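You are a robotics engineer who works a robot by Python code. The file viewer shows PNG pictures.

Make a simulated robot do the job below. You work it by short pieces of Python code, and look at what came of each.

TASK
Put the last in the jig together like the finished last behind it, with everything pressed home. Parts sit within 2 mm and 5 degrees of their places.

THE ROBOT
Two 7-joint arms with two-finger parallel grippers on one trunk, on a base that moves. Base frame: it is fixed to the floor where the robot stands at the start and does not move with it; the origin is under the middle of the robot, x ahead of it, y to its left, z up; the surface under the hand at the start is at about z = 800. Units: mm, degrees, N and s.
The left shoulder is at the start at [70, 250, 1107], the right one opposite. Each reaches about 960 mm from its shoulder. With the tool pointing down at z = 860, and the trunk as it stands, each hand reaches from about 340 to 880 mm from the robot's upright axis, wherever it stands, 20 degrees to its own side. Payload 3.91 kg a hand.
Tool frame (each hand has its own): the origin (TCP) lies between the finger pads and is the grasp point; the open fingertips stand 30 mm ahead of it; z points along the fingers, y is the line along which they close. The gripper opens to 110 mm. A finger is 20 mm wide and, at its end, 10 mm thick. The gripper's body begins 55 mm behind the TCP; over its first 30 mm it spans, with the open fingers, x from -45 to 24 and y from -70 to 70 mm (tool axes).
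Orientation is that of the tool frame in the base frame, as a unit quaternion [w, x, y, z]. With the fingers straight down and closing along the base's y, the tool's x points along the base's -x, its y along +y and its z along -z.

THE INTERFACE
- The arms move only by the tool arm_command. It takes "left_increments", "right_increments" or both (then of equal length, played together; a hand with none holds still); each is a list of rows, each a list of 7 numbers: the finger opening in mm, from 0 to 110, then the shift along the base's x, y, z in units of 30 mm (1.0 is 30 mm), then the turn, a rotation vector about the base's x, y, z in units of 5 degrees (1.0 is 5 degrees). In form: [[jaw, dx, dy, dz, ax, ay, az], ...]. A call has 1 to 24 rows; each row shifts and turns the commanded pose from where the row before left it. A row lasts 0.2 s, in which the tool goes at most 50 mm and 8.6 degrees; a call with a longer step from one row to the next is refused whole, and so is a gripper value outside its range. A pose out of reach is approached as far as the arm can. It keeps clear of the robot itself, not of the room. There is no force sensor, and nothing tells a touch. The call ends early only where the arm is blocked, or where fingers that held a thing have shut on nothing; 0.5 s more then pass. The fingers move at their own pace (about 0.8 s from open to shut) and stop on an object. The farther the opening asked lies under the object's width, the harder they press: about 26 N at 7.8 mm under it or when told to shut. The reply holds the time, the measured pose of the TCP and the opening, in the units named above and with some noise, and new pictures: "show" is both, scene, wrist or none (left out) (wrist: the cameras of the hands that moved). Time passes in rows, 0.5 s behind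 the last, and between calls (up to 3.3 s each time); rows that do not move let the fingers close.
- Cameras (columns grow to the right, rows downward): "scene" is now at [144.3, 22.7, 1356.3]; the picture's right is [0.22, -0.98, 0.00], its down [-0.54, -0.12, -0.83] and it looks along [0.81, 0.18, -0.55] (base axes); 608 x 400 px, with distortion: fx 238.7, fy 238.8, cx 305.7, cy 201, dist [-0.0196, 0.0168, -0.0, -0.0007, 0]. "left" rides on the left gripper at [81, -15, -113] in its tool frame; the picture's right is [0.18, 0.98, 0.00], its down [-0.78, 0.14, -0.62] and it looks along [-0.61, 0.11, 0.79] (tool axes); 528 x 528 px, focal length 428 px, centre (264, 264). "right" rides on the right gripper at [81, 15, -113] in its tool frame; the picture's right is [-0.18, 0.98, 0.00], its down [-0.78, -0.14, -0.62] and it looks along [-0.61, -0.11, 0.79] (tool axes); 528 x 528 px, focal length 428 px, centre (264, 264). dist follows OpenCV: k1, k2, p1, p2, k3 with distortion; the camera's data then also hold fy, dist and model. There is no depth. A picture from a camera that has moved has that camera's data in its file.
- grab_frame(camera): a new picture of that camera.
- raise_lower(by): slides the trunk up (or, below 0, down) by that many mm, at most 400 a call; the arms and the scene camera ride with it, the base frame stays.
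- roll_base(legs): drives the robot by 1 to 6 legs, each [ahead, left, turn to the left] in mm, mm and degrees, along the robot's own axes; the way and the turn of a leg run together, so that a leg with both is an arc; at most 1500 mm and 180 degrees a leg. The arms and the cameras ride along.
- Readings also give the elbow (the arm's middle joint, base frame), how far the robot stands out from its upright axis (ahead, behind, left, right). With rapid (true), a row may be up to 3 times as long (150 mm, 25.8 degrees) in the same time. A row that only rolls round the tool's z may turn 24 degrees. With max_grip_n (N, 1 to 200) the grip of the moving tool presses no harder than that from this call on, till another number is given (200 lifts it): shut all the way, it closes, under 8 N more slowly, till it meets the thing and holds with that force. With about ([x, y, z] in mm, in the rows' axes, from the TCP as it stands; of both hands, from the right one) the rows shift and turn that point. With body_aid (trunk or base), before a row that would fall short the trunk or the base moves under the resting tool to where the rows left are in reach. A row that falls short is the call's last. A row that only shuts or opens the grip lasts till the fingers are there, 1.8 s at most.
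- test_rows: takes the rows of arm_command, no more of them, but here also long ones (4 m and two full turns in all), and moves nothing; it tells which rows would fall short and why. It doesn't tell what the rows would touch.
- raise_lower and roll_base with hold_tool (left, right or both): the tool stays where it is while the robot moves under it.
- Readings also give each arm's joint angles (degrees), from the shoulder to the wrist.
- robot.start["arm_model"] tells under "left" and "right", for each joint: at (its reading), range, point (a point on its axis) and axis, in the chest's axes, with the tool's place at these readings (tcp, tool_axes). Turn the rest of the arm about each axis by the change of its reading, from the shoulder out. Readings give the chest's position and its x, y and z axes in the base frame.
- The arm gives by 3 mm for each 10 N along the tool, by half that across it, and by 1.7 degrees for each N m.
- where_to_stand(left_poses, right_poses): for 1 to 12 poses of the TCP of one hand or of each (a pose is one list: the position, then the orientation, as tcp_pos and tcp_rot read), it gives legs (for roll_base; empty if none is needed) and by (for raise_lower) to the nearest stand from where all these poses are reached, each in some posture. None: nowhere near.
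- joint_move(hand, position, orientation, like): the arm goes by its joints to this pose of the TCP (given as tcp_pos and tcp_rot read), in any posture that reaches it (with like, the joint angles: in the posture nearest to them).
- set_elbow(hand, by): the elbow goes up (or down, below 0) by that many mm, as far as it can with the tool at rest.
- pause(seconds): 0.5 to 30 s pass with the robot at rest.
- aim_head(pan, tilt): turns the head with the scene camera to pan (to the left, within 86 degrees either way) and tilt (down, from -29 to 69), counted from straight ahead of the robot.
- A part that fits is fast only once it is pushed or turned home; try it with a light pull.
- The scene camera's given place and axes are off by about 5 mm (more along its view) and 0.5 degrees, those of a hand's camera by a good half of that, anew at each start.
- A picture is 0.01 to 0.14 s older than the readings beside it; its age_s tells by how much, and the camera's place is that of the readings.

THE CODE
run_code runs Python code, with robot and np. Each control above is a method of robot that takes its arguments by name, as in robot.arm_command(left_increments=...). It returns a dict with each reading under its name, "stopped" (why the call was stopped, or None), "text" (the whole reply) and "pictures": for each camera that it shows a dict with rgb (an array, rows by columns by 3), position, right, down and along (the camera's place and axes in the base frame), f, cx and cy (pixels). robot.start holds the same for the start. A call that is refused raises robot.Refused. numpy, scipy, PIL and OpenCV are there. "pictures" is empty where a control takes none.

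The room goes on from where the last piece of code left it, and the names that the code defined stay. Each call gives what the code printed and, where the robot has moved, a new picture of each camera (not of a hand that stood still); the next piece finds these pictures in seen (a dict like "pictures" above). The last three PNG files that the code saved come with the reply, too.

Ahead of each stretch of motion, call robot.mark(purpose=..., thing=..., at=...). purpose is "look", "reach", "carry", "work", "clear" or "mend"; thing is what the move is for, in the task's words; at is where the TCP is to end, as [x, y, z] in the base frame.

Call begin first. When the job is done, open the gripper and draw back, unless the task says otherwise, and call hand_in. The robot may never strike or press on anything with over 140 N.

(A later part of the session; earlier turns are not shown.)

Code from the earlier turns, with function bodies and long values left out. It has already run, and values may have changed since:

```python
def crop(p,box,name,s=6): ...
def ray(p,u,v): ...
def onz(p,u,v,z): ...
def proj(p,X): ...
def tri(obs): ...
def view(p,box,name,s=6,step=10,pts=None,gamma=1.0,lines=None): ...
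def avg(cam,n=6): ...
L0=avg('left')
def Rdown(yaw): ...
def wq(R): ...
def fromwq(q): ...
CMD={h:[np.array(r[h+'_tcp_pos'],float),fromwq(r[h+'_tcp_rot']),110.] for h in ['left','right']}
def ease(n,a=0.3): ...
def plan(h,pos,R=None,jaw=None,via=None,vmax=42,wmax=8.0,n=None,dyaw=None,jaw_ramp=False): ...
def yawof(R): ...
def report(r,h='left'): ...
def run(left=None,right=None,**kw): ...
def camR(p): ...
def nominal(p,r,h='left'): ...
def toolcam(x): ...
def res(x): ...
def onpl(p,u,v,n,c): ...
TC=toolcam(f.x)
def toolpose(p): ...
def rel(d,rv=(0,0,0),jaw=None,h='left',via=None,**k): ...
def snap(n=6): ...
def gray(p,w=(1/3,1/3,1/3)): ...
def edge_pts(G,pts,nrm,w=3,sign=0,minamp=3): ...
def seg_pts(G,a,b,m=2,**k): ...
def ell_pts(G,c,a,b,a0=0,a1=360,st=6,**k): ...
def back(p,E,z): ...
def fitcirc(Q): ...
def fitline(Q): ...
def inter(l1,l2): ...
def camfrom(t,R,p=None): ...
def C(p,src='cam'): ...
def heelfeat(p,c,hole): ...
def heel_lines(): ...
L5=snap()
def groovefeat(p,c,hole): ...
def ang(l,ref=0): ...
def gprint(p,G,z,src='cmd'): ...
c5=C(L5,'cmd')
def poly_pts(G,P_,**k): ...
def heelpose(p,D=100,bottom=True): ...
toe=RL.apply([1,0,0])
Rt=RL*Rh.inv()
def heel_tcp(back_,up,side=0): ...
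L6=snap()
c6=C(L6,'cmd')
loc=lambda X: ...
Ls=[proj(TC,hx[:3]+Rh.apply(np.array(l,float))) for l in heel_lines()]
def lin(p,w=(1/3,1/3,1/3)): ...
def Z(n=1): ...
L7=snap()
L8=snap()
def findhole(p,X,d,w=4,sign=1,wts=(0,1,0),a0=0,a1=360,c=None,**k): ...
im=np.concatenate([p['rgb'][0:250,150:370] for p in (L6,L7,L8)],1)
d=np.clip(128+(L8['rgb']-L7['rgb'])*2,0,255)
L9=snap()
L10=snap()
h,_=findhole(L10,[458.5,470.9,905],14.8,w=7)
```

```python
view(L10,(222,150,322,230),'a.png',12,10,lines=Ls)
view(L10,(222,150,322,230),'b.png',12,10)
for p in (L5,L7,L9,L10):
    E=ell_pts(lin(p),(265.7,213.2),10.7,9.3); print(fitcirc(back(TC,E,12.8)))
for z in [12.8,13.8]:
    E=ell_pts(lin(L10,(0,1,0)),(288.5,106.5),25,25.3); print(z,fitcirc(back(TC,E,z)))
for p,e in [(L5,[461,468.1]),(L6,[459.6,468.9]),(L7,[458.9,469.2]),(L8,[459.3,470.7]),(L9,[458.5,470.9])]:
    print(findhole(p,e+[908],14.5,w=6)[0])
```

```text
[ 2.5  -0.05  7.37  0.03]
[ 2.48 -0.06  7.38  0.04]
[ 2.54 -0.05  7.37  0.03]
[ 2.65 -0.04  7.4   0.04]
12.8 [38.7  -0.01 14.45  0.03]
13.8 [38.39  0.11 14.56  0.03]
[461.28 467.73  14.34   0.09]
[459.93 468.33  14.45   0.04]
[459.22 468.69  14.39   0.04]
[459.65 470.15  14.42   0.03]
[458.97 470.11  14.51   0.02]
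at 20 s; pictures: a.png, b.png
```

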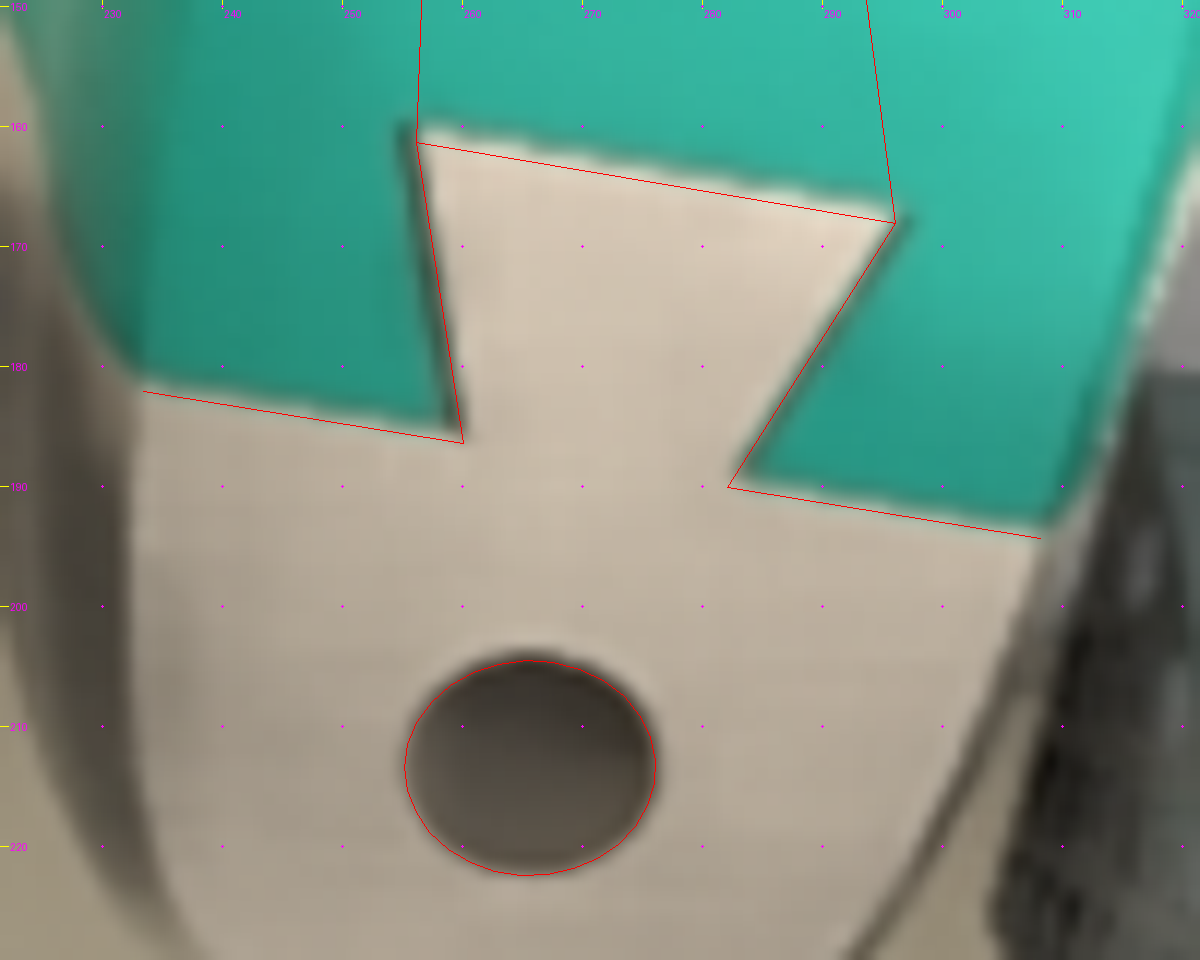

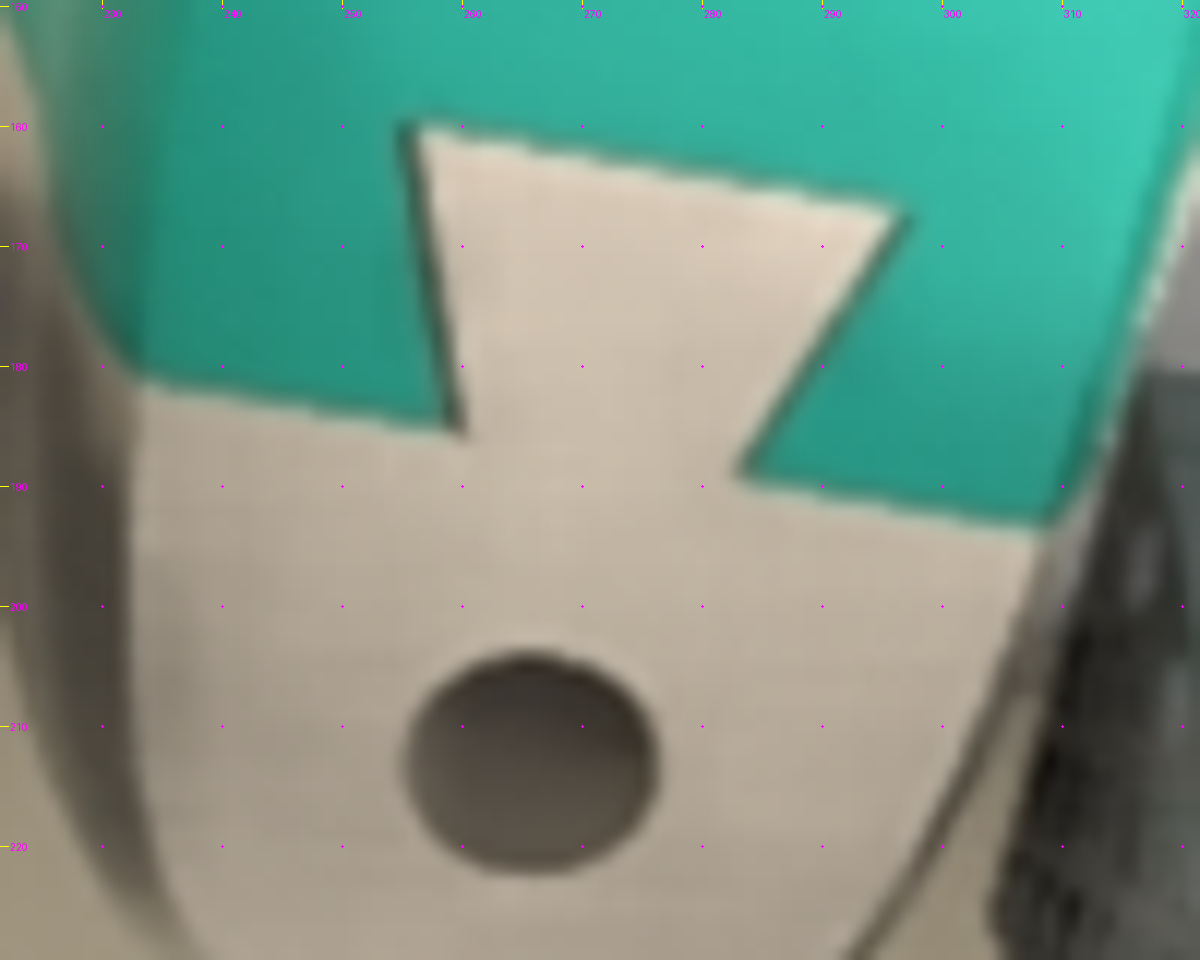

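```python
rows=[[20,0,0,-1.7/30,0,0,0]]*2+Z(2)+[[20,0,0,3/30,0,0,0]]*4+Z(1)
r=run(rows)
L11=snap()
view(L11,(222,150,322,230),'a.png',12,10)
for p in (L10,L11):
    print(fitcirc(back(TC,ell_pts(lin(p),(265.7,213.2),10.7,9.3),12.8)),fitcirc(back(TC,ell_pts(lin(p,(0,1,0)),(288.5,106.5),25,25.3,w=5),12.8)))
d=np.clip(128+(L11['rgb']-L10['rgb'])*2,0,255); view(d,(140,0,400,250),'b.png',4,20)
```

```text
t 22.1 left pos [452.1, 506.9, 925.9] cmd [452.88 508.63 924.48] err [-0.78 -1.73  1.42] yaw 99.57 roterr [-0.26  0.01  0.3 ] gap 33.9 stopped None
  joints [85.1, 87.5, -83.1, 113.4, 90.3, -91.8, 125.4] chest [3.0, 0.6, 1105.2] elbow [107.0, 649.0, 1104.1]
cam-derived tool [453.82 502.95 925.81] yaw 99.52 z axis(deg) [0.06 0.2 ] minus reading [ 1.72 -3.95 -0.09] minus cmd [ 0.94 -5.69  1.33]
[ 2.65 -0.04  7.4   0.04] [38.7  -0.01 14.45  0.03]
[ 2.67 -0.04  7.4   0.04] [40.07  0.13 14.01  0.03]
at 22 s; pictures: scene, left, a.png, b.png
```

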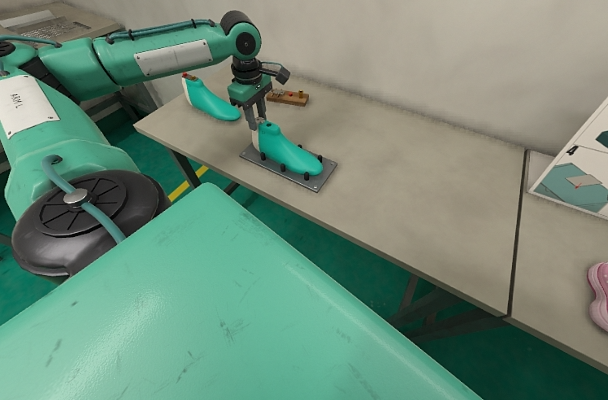

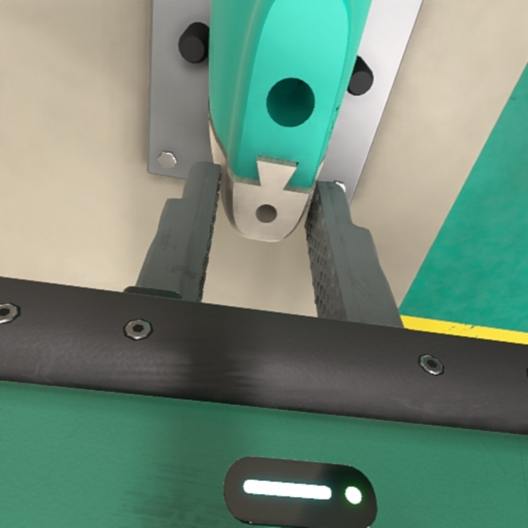

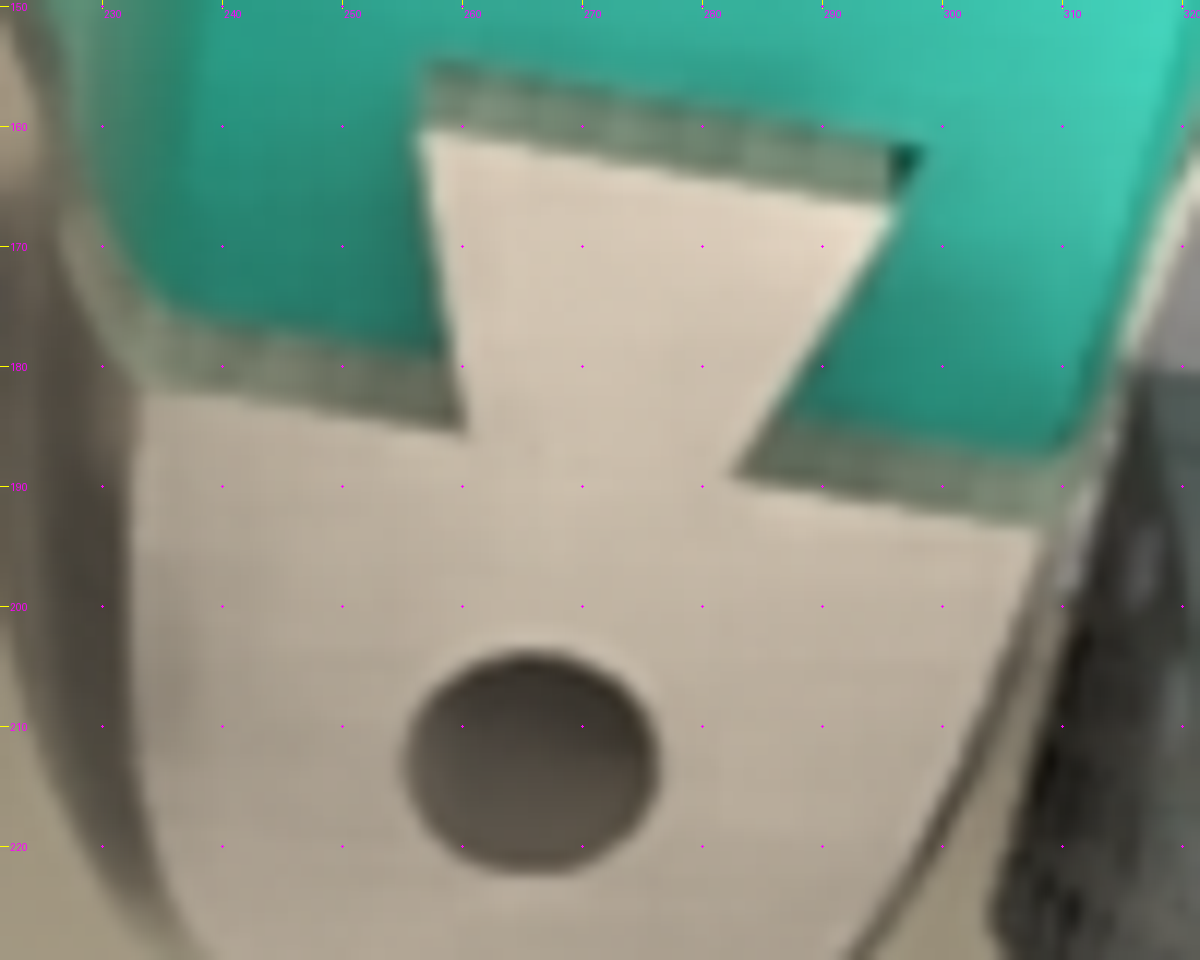

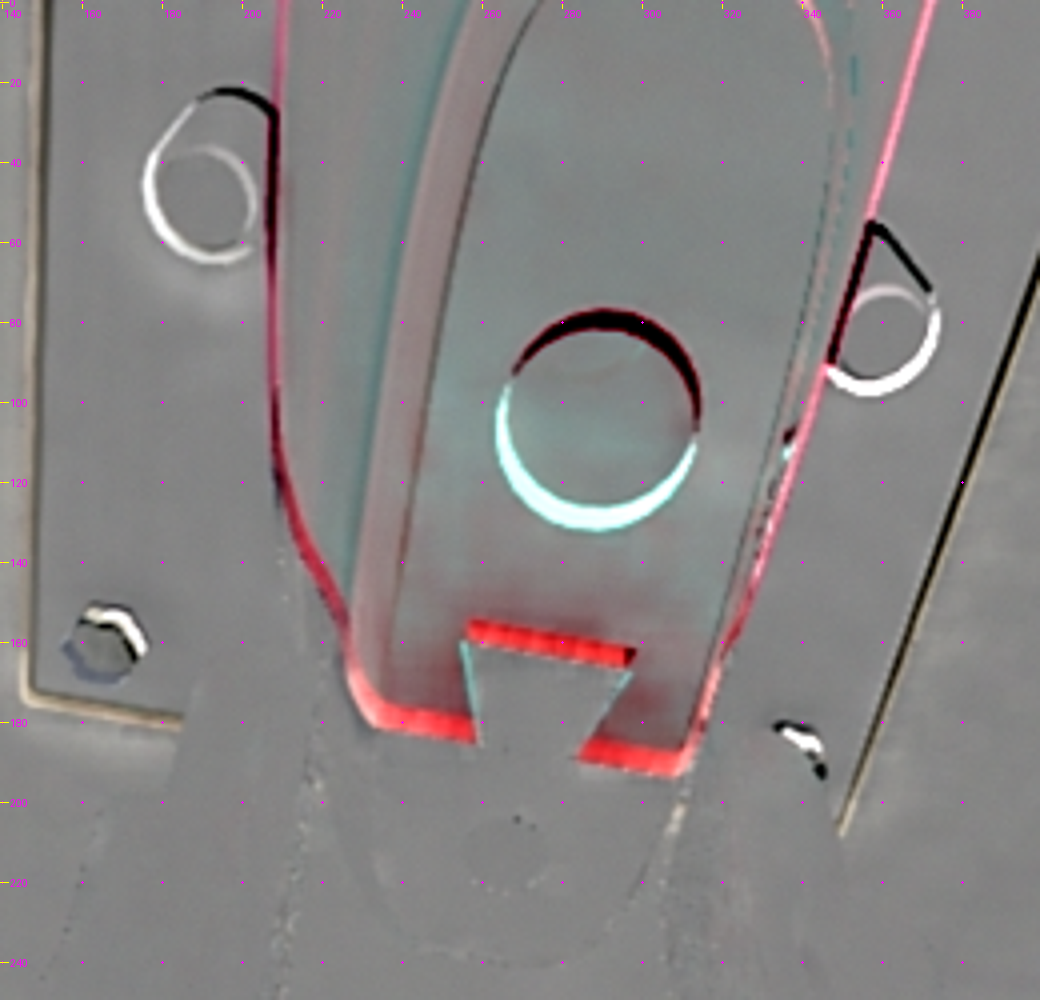

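```python
robot.mark(purpose="work",thing="heel of the last",at=[452.9,508.6,920])
def heelstep(p):
    a=fitcirc(back(TC,ell_pts(lin(p),(265.7,213.2),10.7,9.3),12.8)); b=fitcirc(back(TC,ell_pts(lin(p,(0,1,0)),(288.5,105.5),25,25.3,w=5),12.8))
    print(a,b,'step by offset %.2f, by size %.2f'%((b[0]-a[0]-36.05)/0.31,(14.45/b[2]-1)*125))
p0=CMD['left'][0].copy()
up=rel([0,0,22],vmax=9)
dn=[[w[0],w[1],w[2],w[3],0,0,0] for w in rel([-0.3,0,-26.3],vmax=7)]
r=run(up+dn+Z(1))
L12=snap(); heelstep(L11); heelstep(L12)
view(L12,(222,150,322,230),'a.png',12,10)
```

```text
t 24.1 left pos [449.3, 505.3, 922.6] cmd [452.58 508.63 920.18] err [-3.28 -3.33  2.42] yaw 99.66 roterr [-0.17 -0.06  0.39] gap 33.9 stopped None
  joints [83.9, 87.9, -82.5, 113.8, 90.1, -91.1, 125.5] chest [3.0, 0.6, 1105.3] elbow [104.5, 649.3, 1102.9]
cam-derived tool [451.59 503.94 922.57] yaw 99.60 z axis(deg) [0.21 0.07] minus reading [ 2.29 -1.36 -0.03] minus cmd [-0.99 -4.69  2.39]
[ 2.67 -0.04  7.4   0.04] [40.08  0.13 14.    0.03] step by offset 4.39, by size 4.01
[ 2.59 -0.04  7.4   0.04] [39.37 -0.45 14.44  0.03] step by offset 2.34, by size 0.10
at 24 s; pictures: scene, left, a.png
```

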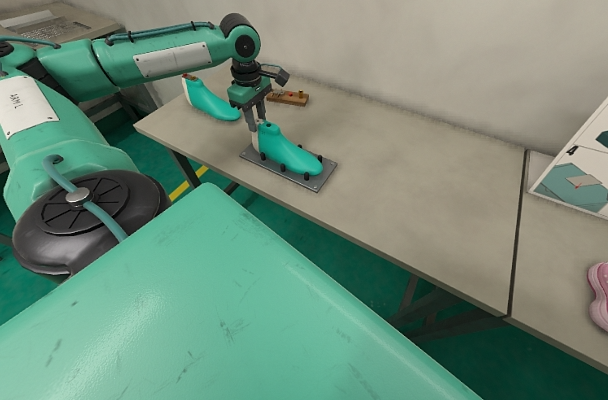

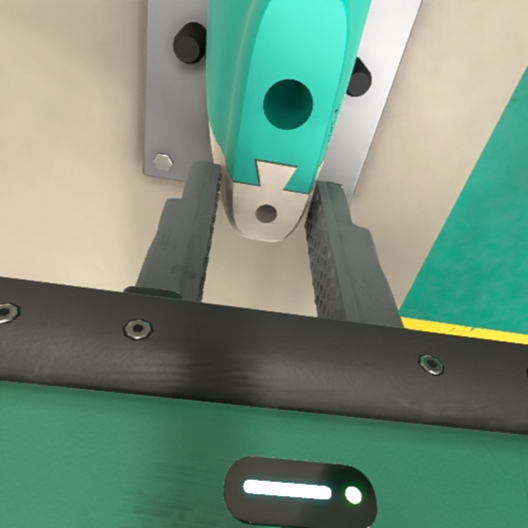

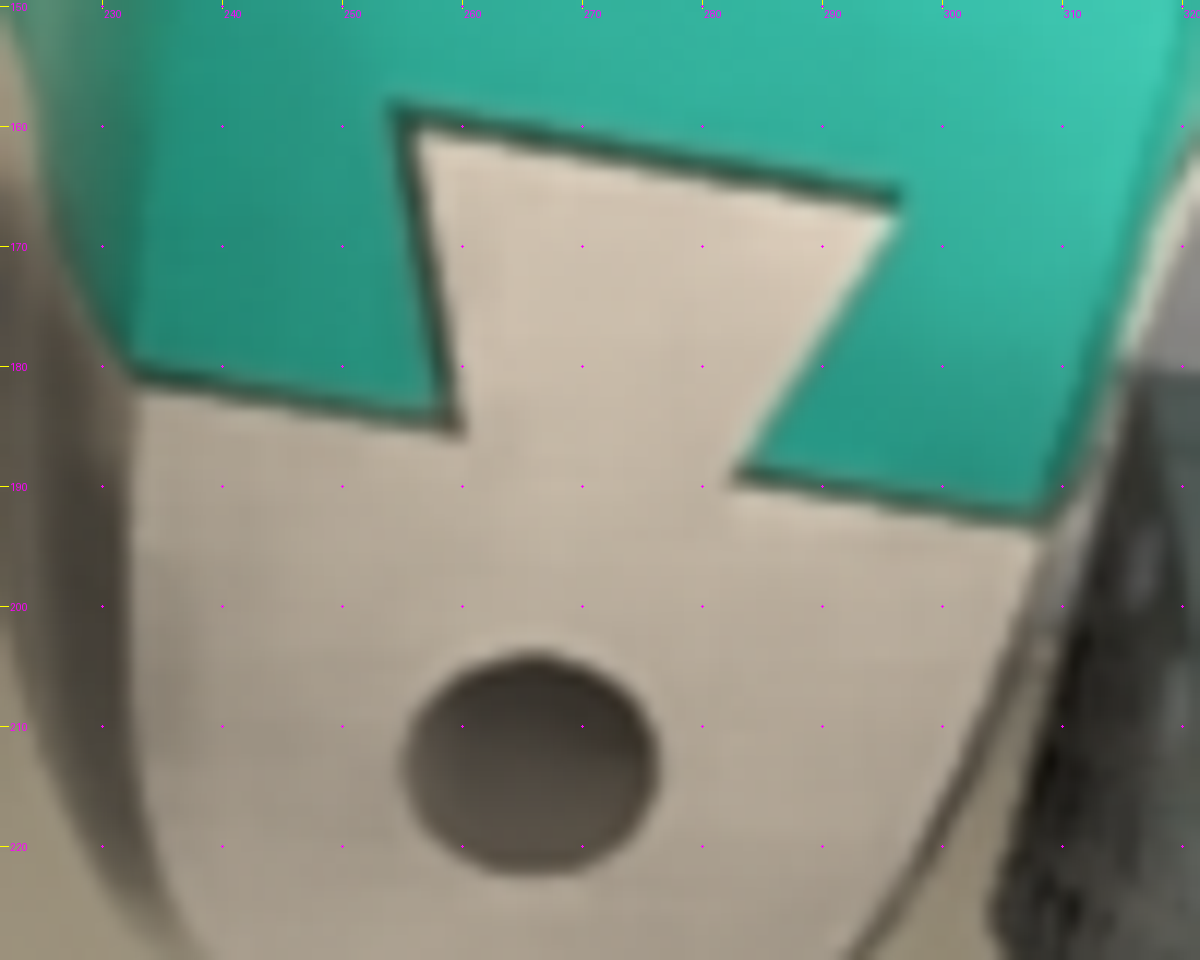

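```python
r=run(rel(toe*0.4+[0,0,-12],n=4)+Z(2))
L13=snap(); heelstep(L13)
view(L13,(222,150,322,230),'a.png',12,10)
```

```text
t 25.4 left pos [451.5, 504.6, 921.4] cmd [452.64 508.24 908.18] err [-1.14 -3.64 13.22] yaw 99.57 roterr [-0.41 -0.16  0.3 ] gap 33.4 stopped None
  joints [83.5, 87.6, -82.4, 113.4, 90.1, -90.8, 125.3] chest [1.6, -0.5, 1105.4] elbow [106.5, 651.0, 1105.5]
cam-derived tool [453.09 502.43 921.93] yaw 99.62 z axis(deg) [ 0.42 -0.04] minus reading [ 1.59 -2.17  0.53] minus cmd [ 0.45 -5.81 13.75]
[ 2.86 -0.03  7.43  0.05] [38.9  -0.32 14.45  0.03] step by offset -0.01, by size 0.02
at 25 s; pictures: scene, a.png
```

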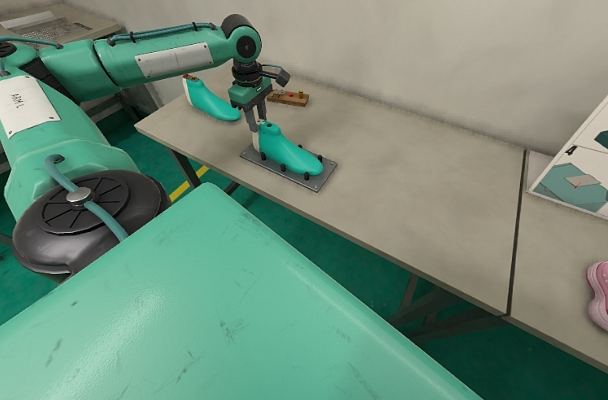

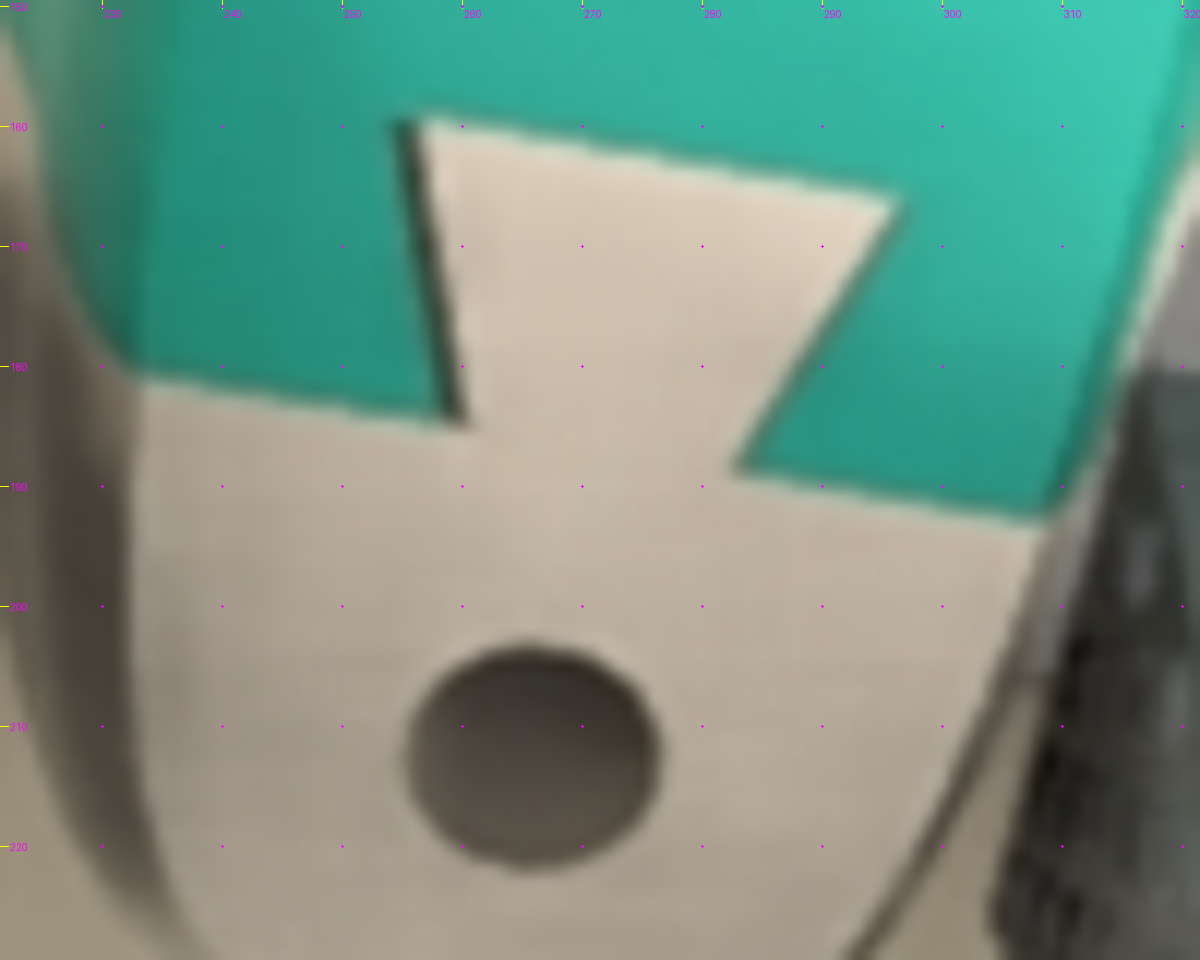

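```python
r=run(rel([0,0,13.5],n=5)+Z(1))
L14=snap(); heelstep(L14)
view(L14,(222,150,322,230),'a.png',12,10)
```

```text
t 26.7 left pos [451.7, 505.1, 921.7] cmd [452.64 508.24 921.68] err [-0.94 -3.14  0.02] yaw 99.57 roterr [-0.26  0.01  0.3 ] gap 33.5 stopped None
  joints [83.5, 87.8, -82.0, 113.8, 90.1, -91.3, 125.6] chest [3.5, 0.2, 1106.3] elbow [106.5, 651.0, 1105.5]
cam-derived tool [452.06 503.63 922.89] yaw 99.66 z axis(deg) [0.18 0.07] minus reading [ 0.36 -1.47  1.19] minus cmd [-0.58 -4.61  1.21]
[ 2.73 -0.04  7.42  0.04] [39.64 -0.16 14.43  0.03] step by offset 2.76, by size 0.18
at 27 s; pictures: scene, a.png
```

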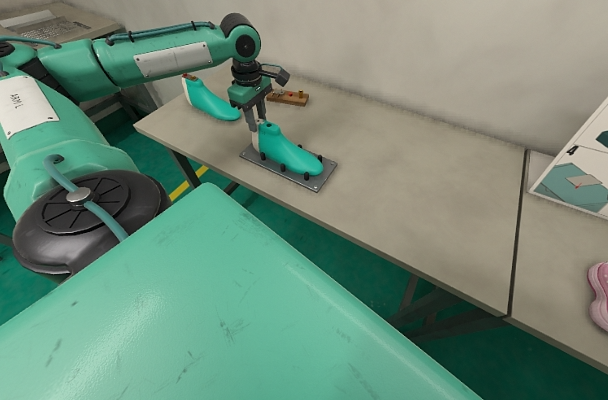

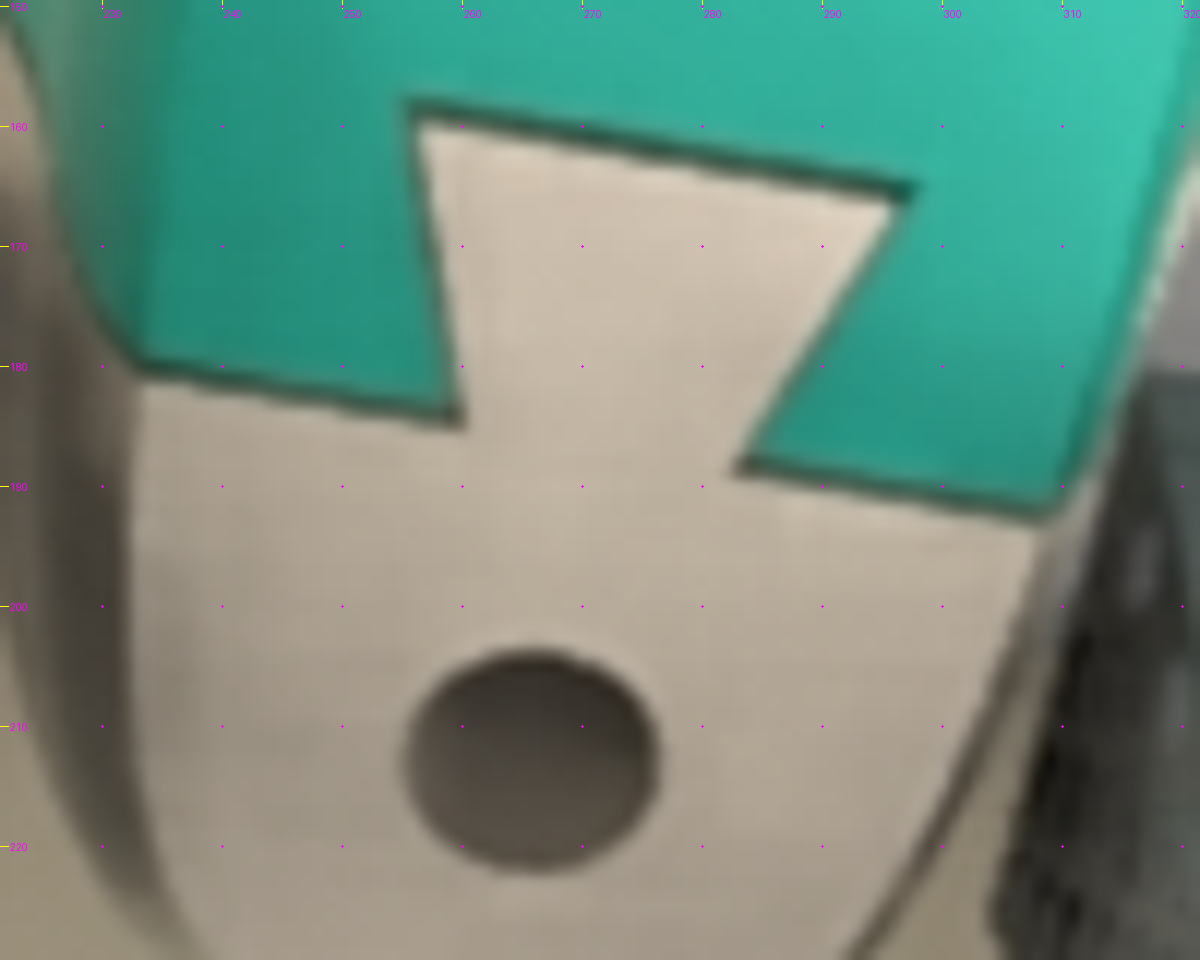

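```python
r=run(rel(toe*0.9+[0,0,-2.5],n=2)+Z(1))
L15=snap(); heelstep(L15)
c0=C(L0,'cmd')
for z in [822,826]: print([onz(c0,u,v,z) for u,v in [(354,299.2),(384.3,293.4),(325.3,304.5)]])
robot.mark(purpose="clear",thing="heel of the last",at=[452.8,507.4,965])
r=run([[50,0,0,0,0,0,0]]+rel([0,0,46],jaw=50,vmax=20))
L16=snap()
view(L16,(200,20,350,200),'a.png',6,10)
for tgt,yaw in [([692,669,852],-63),([733,590,865],-63),([716,623,850],-63)]:
    rows=plan('left',tgt,dyaw=yaw-99.3,via=[[tgt[0]-20,tgt[1]-10,1000]],n=24)
    print(robot.test_rows(left_increments=rows)['text'])
```

```text
t 27.4 left pos [451.5, 504.9, 921.6] cmd [452.78 507.35 919.18] err [-1.28 -2.45  2.42] yaw 99.57 roterr [-0.17 -0.06  0.3 ] gap 33.5 stopped None
  joints [83.4, 87.8, -82.0, 113.9, 89.9, -91.1, 125.7] chest [3.4, 0.1, 1106.6] elbow [102.4, 648.8, 1106.0]
cam-derived tool [452.94 503.34 922.43] yaw 99.49 z axis(deg) [0.36 0.24] minus reading [ 1.44 -1.56  0.83] minus cmd [ 0.15 -4.01  3.25]
[ 2.73 -0.04  7.42  0.04] [39.46 -0.25 14.43  0.03] step by offset 2.18, by size 0.15
[array([701.76, 658.02, 822.  ]), array([686.39, 690.62, 822.  ]), array([716.32, 626.38, 822.  ])]
[array([698.32, 656.23, 826.  ]), array([683.12, 688.48, 826.  ]), array([712.73, 624.92, 826.  ])]
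t 29.6 left pos [451.5, 508.5, 966.6] cmd [452.78 507.35 965.18] err [-1.28  1.15  1.42] yaw 99.57 roterr [-0.17 -0.06  0.3 ] gap 49.8 stopped None
  joints [86.0, 87.3, -77.9, 113.0, 92.7, -97.4, 125.4] chest [3.4, 0.2, 1106.6] elbow [106.3, 649.4, 1111.0]
cam-derived tool [453.66 505.02 964.79] yaw 99.58 z axis(deg) [0.33 0.2 ] minus reading [ 2.16 -3.48 -1.81] minus cmd [ 0.87 -2.33 -0.4 ]
every row is in reach
every row is in reach
every row is in reach
at 30 s; pictures: scene, left, a.png
```

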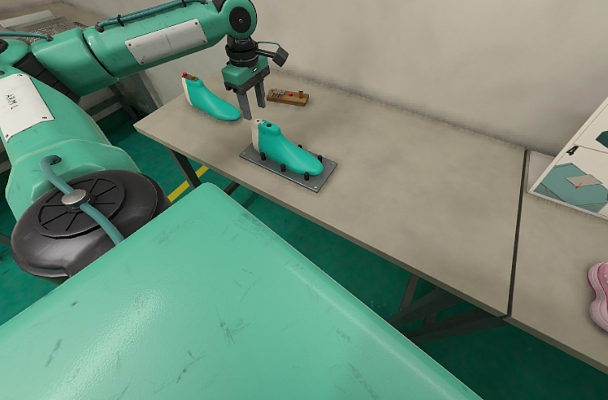

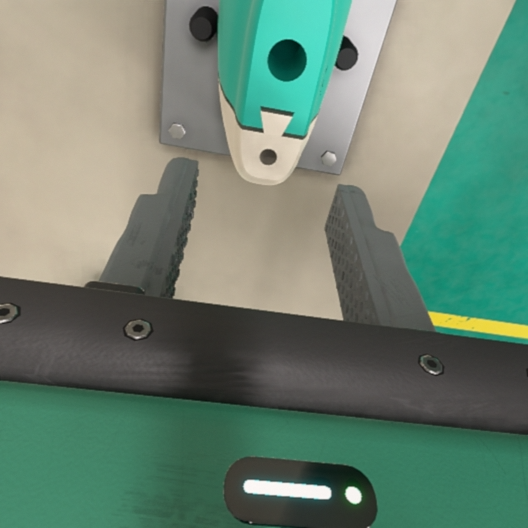

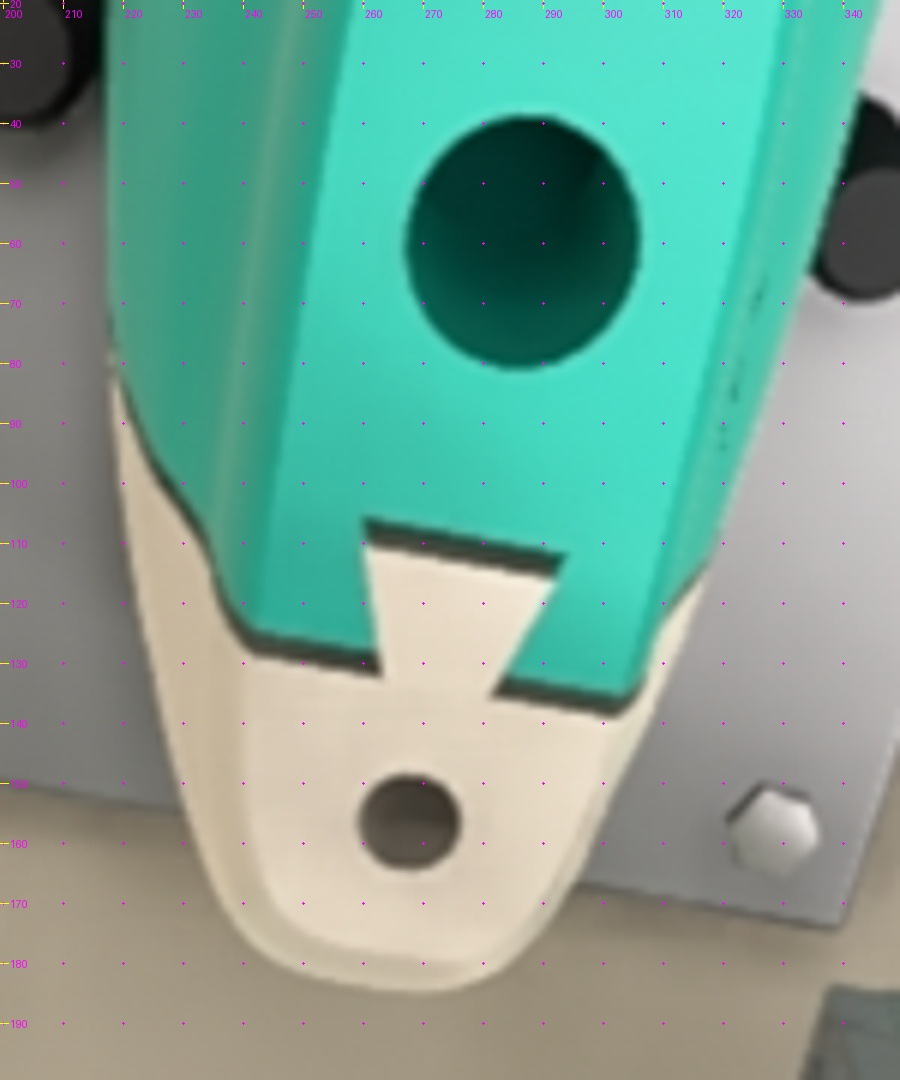

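```python
hb,_=findhole(L16,[459.3,470,908],14.5,w=7); hs,_=findhole(L16,onz(C(L16,'cmd'),267.7,156.4,908),7.4,wts=(1/3,1/3,1/3)); d=hs[:2]-hb[:2]; print(hb,hs,np.linalg.norm(d),np.degrees(np.arctan2(d[1],d[0])))
robot.mark(purpose="reach",thing="plate of the last",at=[693,676,852])
R1_=Rdown(-64.8)
rows=plan('left',[693,676,915],R=R1_,via=[[480,520,985],[680,665,985]],jaw=50,n=24)
print(np.abs(np.array(rows)[:,6]).max()*5, np.sum(rows,0))
```

```text
[458.79 466.57  14.45   0.03] [452.56 504.1    7.36   0.03] 38.04231026062962 99.42633671966334
8.733862132674735 [1200.      8.01    5.62   -1.67    0.01    0.1   -32.81]
at 30 s; pictures: none, as the robot has not moved
```

```python
def ease(n,a=None):
    a=a or (0.3 if n<20 else 0.22)
    t=(np.arange(n)+.5)/n
    v=np.minimum(1,np.minimum(t,1-t)/a); v=np.sin(v*np.pi/2)
    return np.r_[0,np.cumsum(v)/v.sum()]
rows=plan('left',[694,674,915],R=R1_,via=[[480,520,985],[680,665,985]],jaw=50,n=24)
r=run(rows)
L17=snap()
view(L17,(170,40,370,310),'a.png',5,10)
```

```text
t 35.5 left pos [692.0, 670.3, 915.0] cmd [694. 674. 915.] err [-2.  -3.7 -0. ] yaw -64.78 roterr [0.09 0.35 0.02] gap 49.8 stopped None
  joints [86.5, 50.3, -79.1, 34.0, 81.8, -92.9, -81.4] chest [3.0, 1.0, 1107.4] elbow [341.2, 543.9, 1097.2]
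cam-derived tool [690.84 675.65 916.54] yaw -64.68 z axis(deg) [-0.53  0.02] minus reading [-1.16  5.35  1.54] minus cmd [-3.16  1.65  1.54]
at 35 s; pictures: scene, left, a.png
```

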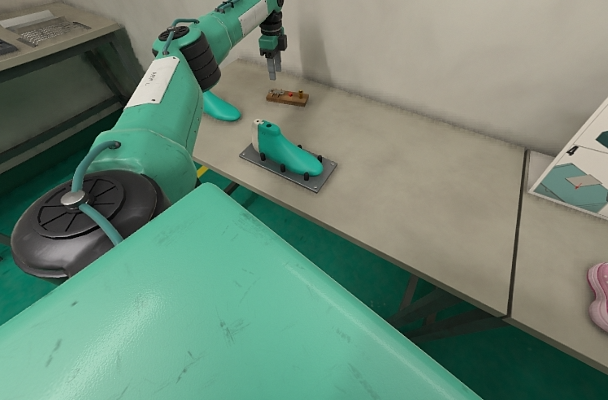

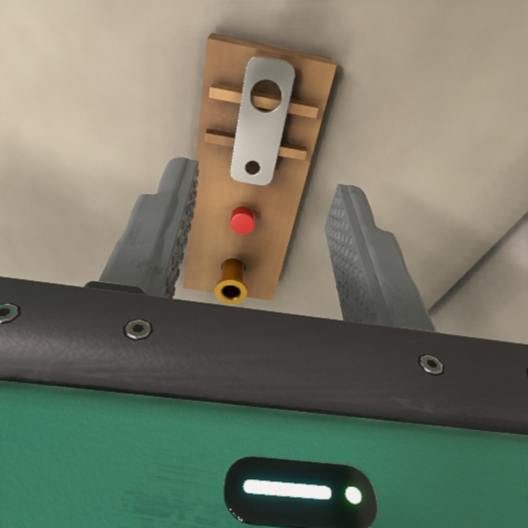

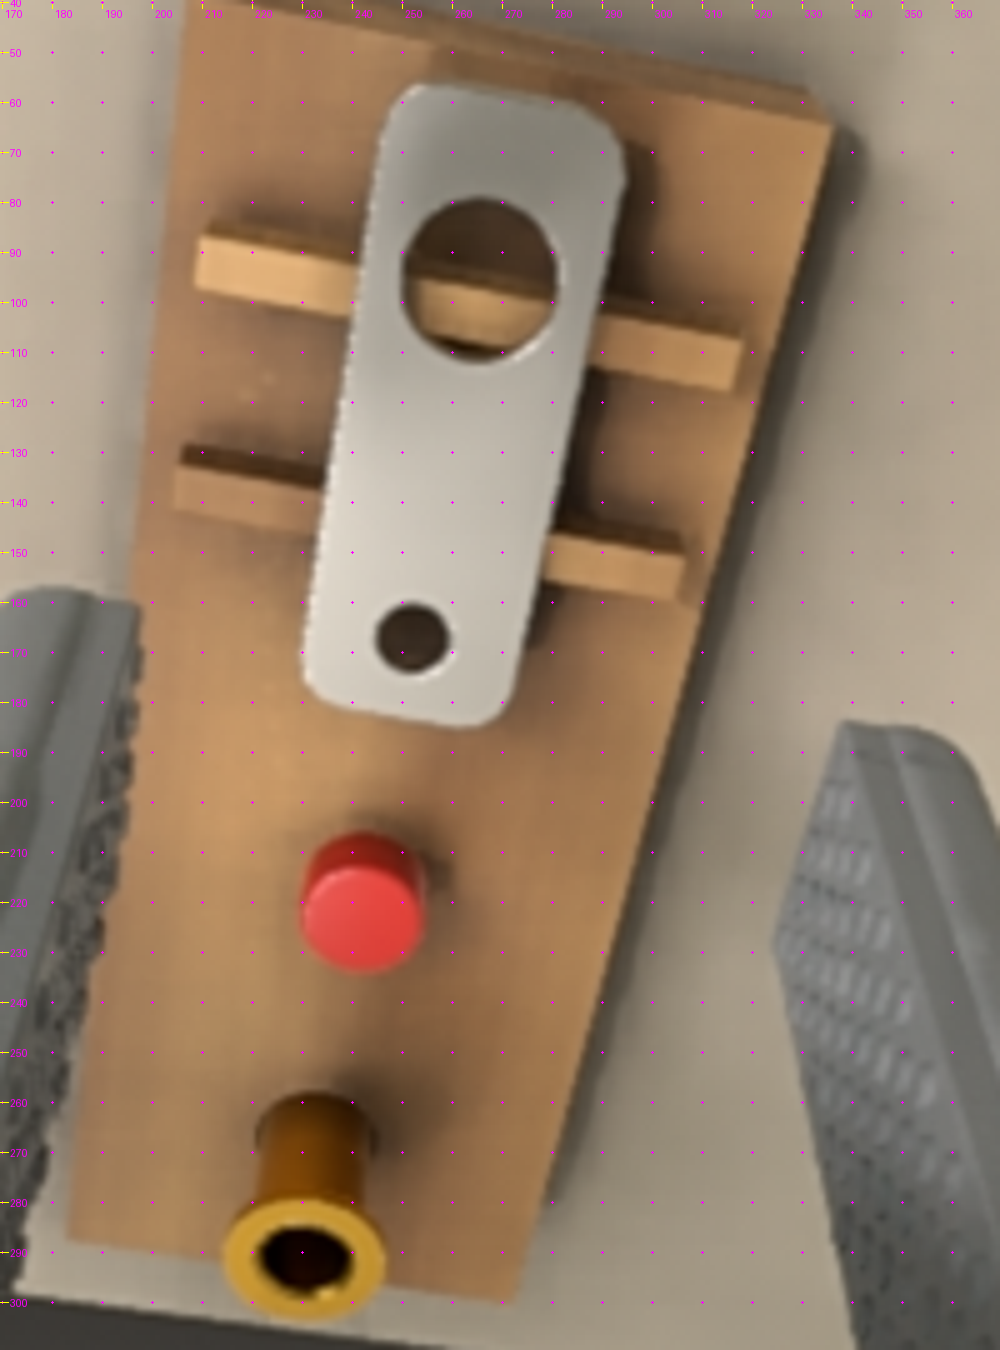

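```python
L17=snap()
for src in ['cmd','tcp']:
    c=C(L17,src)
    print(src)
    for nm,a,b in [('small',(354,299.2),(252,167.2)),('big',(384.3,293.4),(265.7,95.5)),('pin top',(325.3,304.5),(242,223.3)),('rack top c',(395.3,266.2),(206.5,38)),('rack top c',(268,290),(183,287.3)),('rib2 top',(378,275.3),(209,92)),('rib1 top',(359,279),(204.7,136.7))]:
        print(nm,tri([(c0,*a),(c,*b)]))
c17=C(L17,'tcp')
G=lin(L17,(0,0,1))
Eb=ell_pts(G,(265.7,95.5),15.8,16.5,sign=1); Es=ell_pts(G,(252,167.2),7.3,7,sign=1)
El=seg_pts(G,(245.5,70),(230.5,170)); Er=seg_pts(G,(294,80),(273,173)); Et=seg_pts(G,(256,56),(281,59.5)); Ee=seg_pts(G,(240,182),(262,185))
for z in [820,823,826]:
    b=fitcirc(back(c17,Eb,z)); s=fitcirc(back(c17,Es,z)); d=b[:2]-s[:2]; u=d/np.linalg.norm(d); n=np.array([-u[1],u[0]])
    print(z,b,s,np.linalg.norm(d),np.degrees(np.arctan2(d[1],d[0])),[ang(fitline(back(c17,E,z)),115) for E in (El,Er)],[((back(c17,E,z)[:,:2]-s[:2])@n).mean().round(2) for E in (El,Er)],[((back(c17,E,z)[:,:2]-s[:2])@u).mean().round(2) for E in (Et,Ee)])
view(L17,(195,25,345,195),'a.png',7,10)
view(L17,(200,195,280,315),'b.png',10,10)
```

```text
cam-derived tool [690.84 675.65 916.54] yaw -64.68 z axis(deg) [-0.53  0.02] minus reading [-1.16  5.35  1.54] minus cmd [-3.16  1.65  1.54]
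cmd
small (array([698.9 , 656.61, 825.22]), [[0.0, -0.1], [0.0, 0.2]])
big (array([684.08, 689.28, 824.64]), [[0.1, -0.1], [0.1, 0.3]])
pin top (array([713.61, 625.36, 824.89]), [[0.0, -0.1], [0.1, 0.2]])
rack top c (array([649.69, 692.05, 815.22]), [[0.0, -0.0], [0.0, 0.0]])
rack top c (array([713.03, 554.98, 813.58]), [[-0.1, 0.1], [-0.1, -0.2]])
rib2 top (array([662.17, 674.42, 820.6 ]), [[-0.0, 0.0], [-0.0, -0.1]])
rib1 top (array([671.53, 654.66, 820.46]), [[-0.0, 0.0], [-0.0, -0.1]])
tcp
small (array([695.31, 654.74, 829.4 ]), [[0.0, -0.0], [0.0, 0.2]])
big (array([680.64, 686.85, 829.04]), [[-0.0, 0.0], [-0.0, -0.0]])
pin top (array([709.9 , 623.97, 828.82]), [[0.1, -0.2], [0.2, 0.4]])
rack top c (array([646.85, 689.57, 819.57]), [[-0.2, 0.1], [-0.2, -0.7]])
rack top c (array([709.58, 554.46, 817.13]), [[0.1, -0.1], [0.1, 0.2]])
rib2 top (array([659.18, 672.23, 824.84]), [[-0.2, 0.1], [-0.2, -0.6]])
rib1 top (array([668.43, 652.79, 824.6 ]), [[-0.1, 0.1], [-0.1, -0.4]])
820 [682.18 684.41  15.19   0.08] [697.58 651.     8.07   0.06] 36.796404715351315 114.74309250688016 [np.float64(114.84839645288051), np.float64(114.8106049994771)] [np.float64(11.11), np.float64(-11.25)] [np.float64(53.17), np.float64(-9.08)]
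823 [681.66 685.13  14.97   0.08] [696.84 652.19   7.95   0.06] 36.264552474883 114.74302330248872 [np.float64(114.84685322311043), np.float64(114.81076850513608)] [np.float64(10.95), np.float64(-11.09)] [np.float64(52.4), np.float64(-8.95)]
826 [681.15 685.84  14.75   0.08] [696.11 653.39   7.83   0.06] 35.73270377644698 114.74295295069349 [np.float64(114.84914063485232), np.float64(114.81016802903127)] [np.float64(10.79), np.float64(-10.93)] [np.float64(51.63), np.float64(-8.82)]
at 35 s; pictures: a.png, b.png
```

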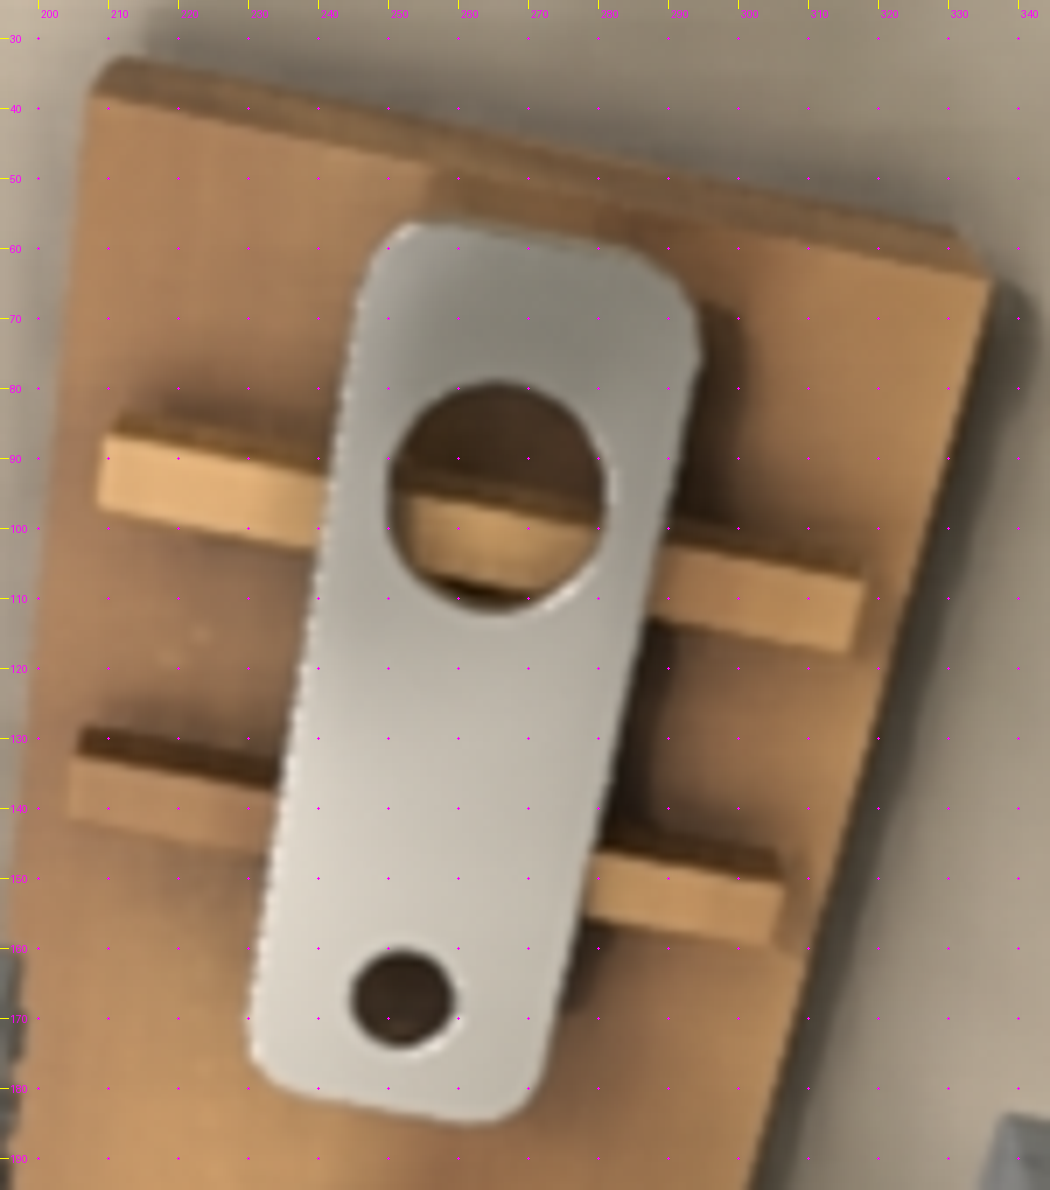

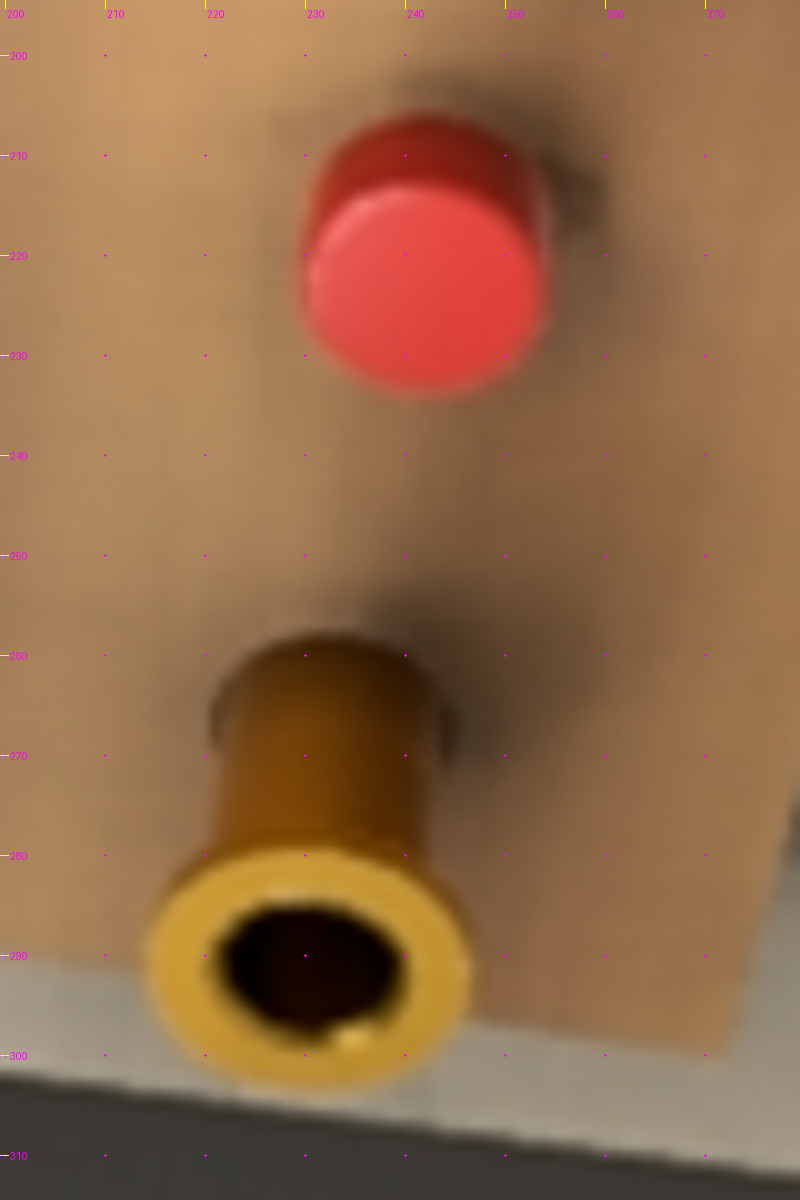

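```python
G=lin(L0,(0,0,1))
e1=seg_pts(G,(352,292.3),(393,284.3)); e2=seg_pts(G,(352,306.7),(396,298))
u=np.array([np.cos(np.radians(114.8)),np.sin(np.radians(114.8))]); n=np.array([-u[1],u[0]])
print('apparent edges',[np.median((back(c0,e,824.5)[:,:2]-[699.5,657])@n) for e in (e1,e2)], 'slope',(np.array([691,673])-c0['position'][:2])@n/(1201-824))
r=run(plan('left',[689.3,674.3,866],R=Rdown(-65.2),jaw=36,vmax=18)+Z(1))
L18=snap()
view(L18,(180,50,370,310),'a.png',5,10)
```

```text
apparent edges [np.float64(11.352012862655037), np.float64(-11.222982211989967)] slope -0.9640294930943902
t 36.8 left pos [687.3, 670.6, 866.8] cmd [689.3 674.3 866. ] err [-2.  -3.7  0.8] yaw -64.93 roterr [0.12 0.19 0.27] gap 49.8 stopped None
  joints [82.7, 51.6, -81.9, 36.4, 85.3, -87.6, -80.5] chest [2.8, 1.0, 1105.5] elbow [333.4, 552.9, 1075.3]
cam-derived tool [686.69 673.24 865.39] yaw -65.00 z axis(deg) [-0.12 -0.01] minus reading [-0.61  2.64 -1.41] minus cmd [-2.61 -1.06 -0.61]
at 37 s; pictures: scene, left, a.png
```

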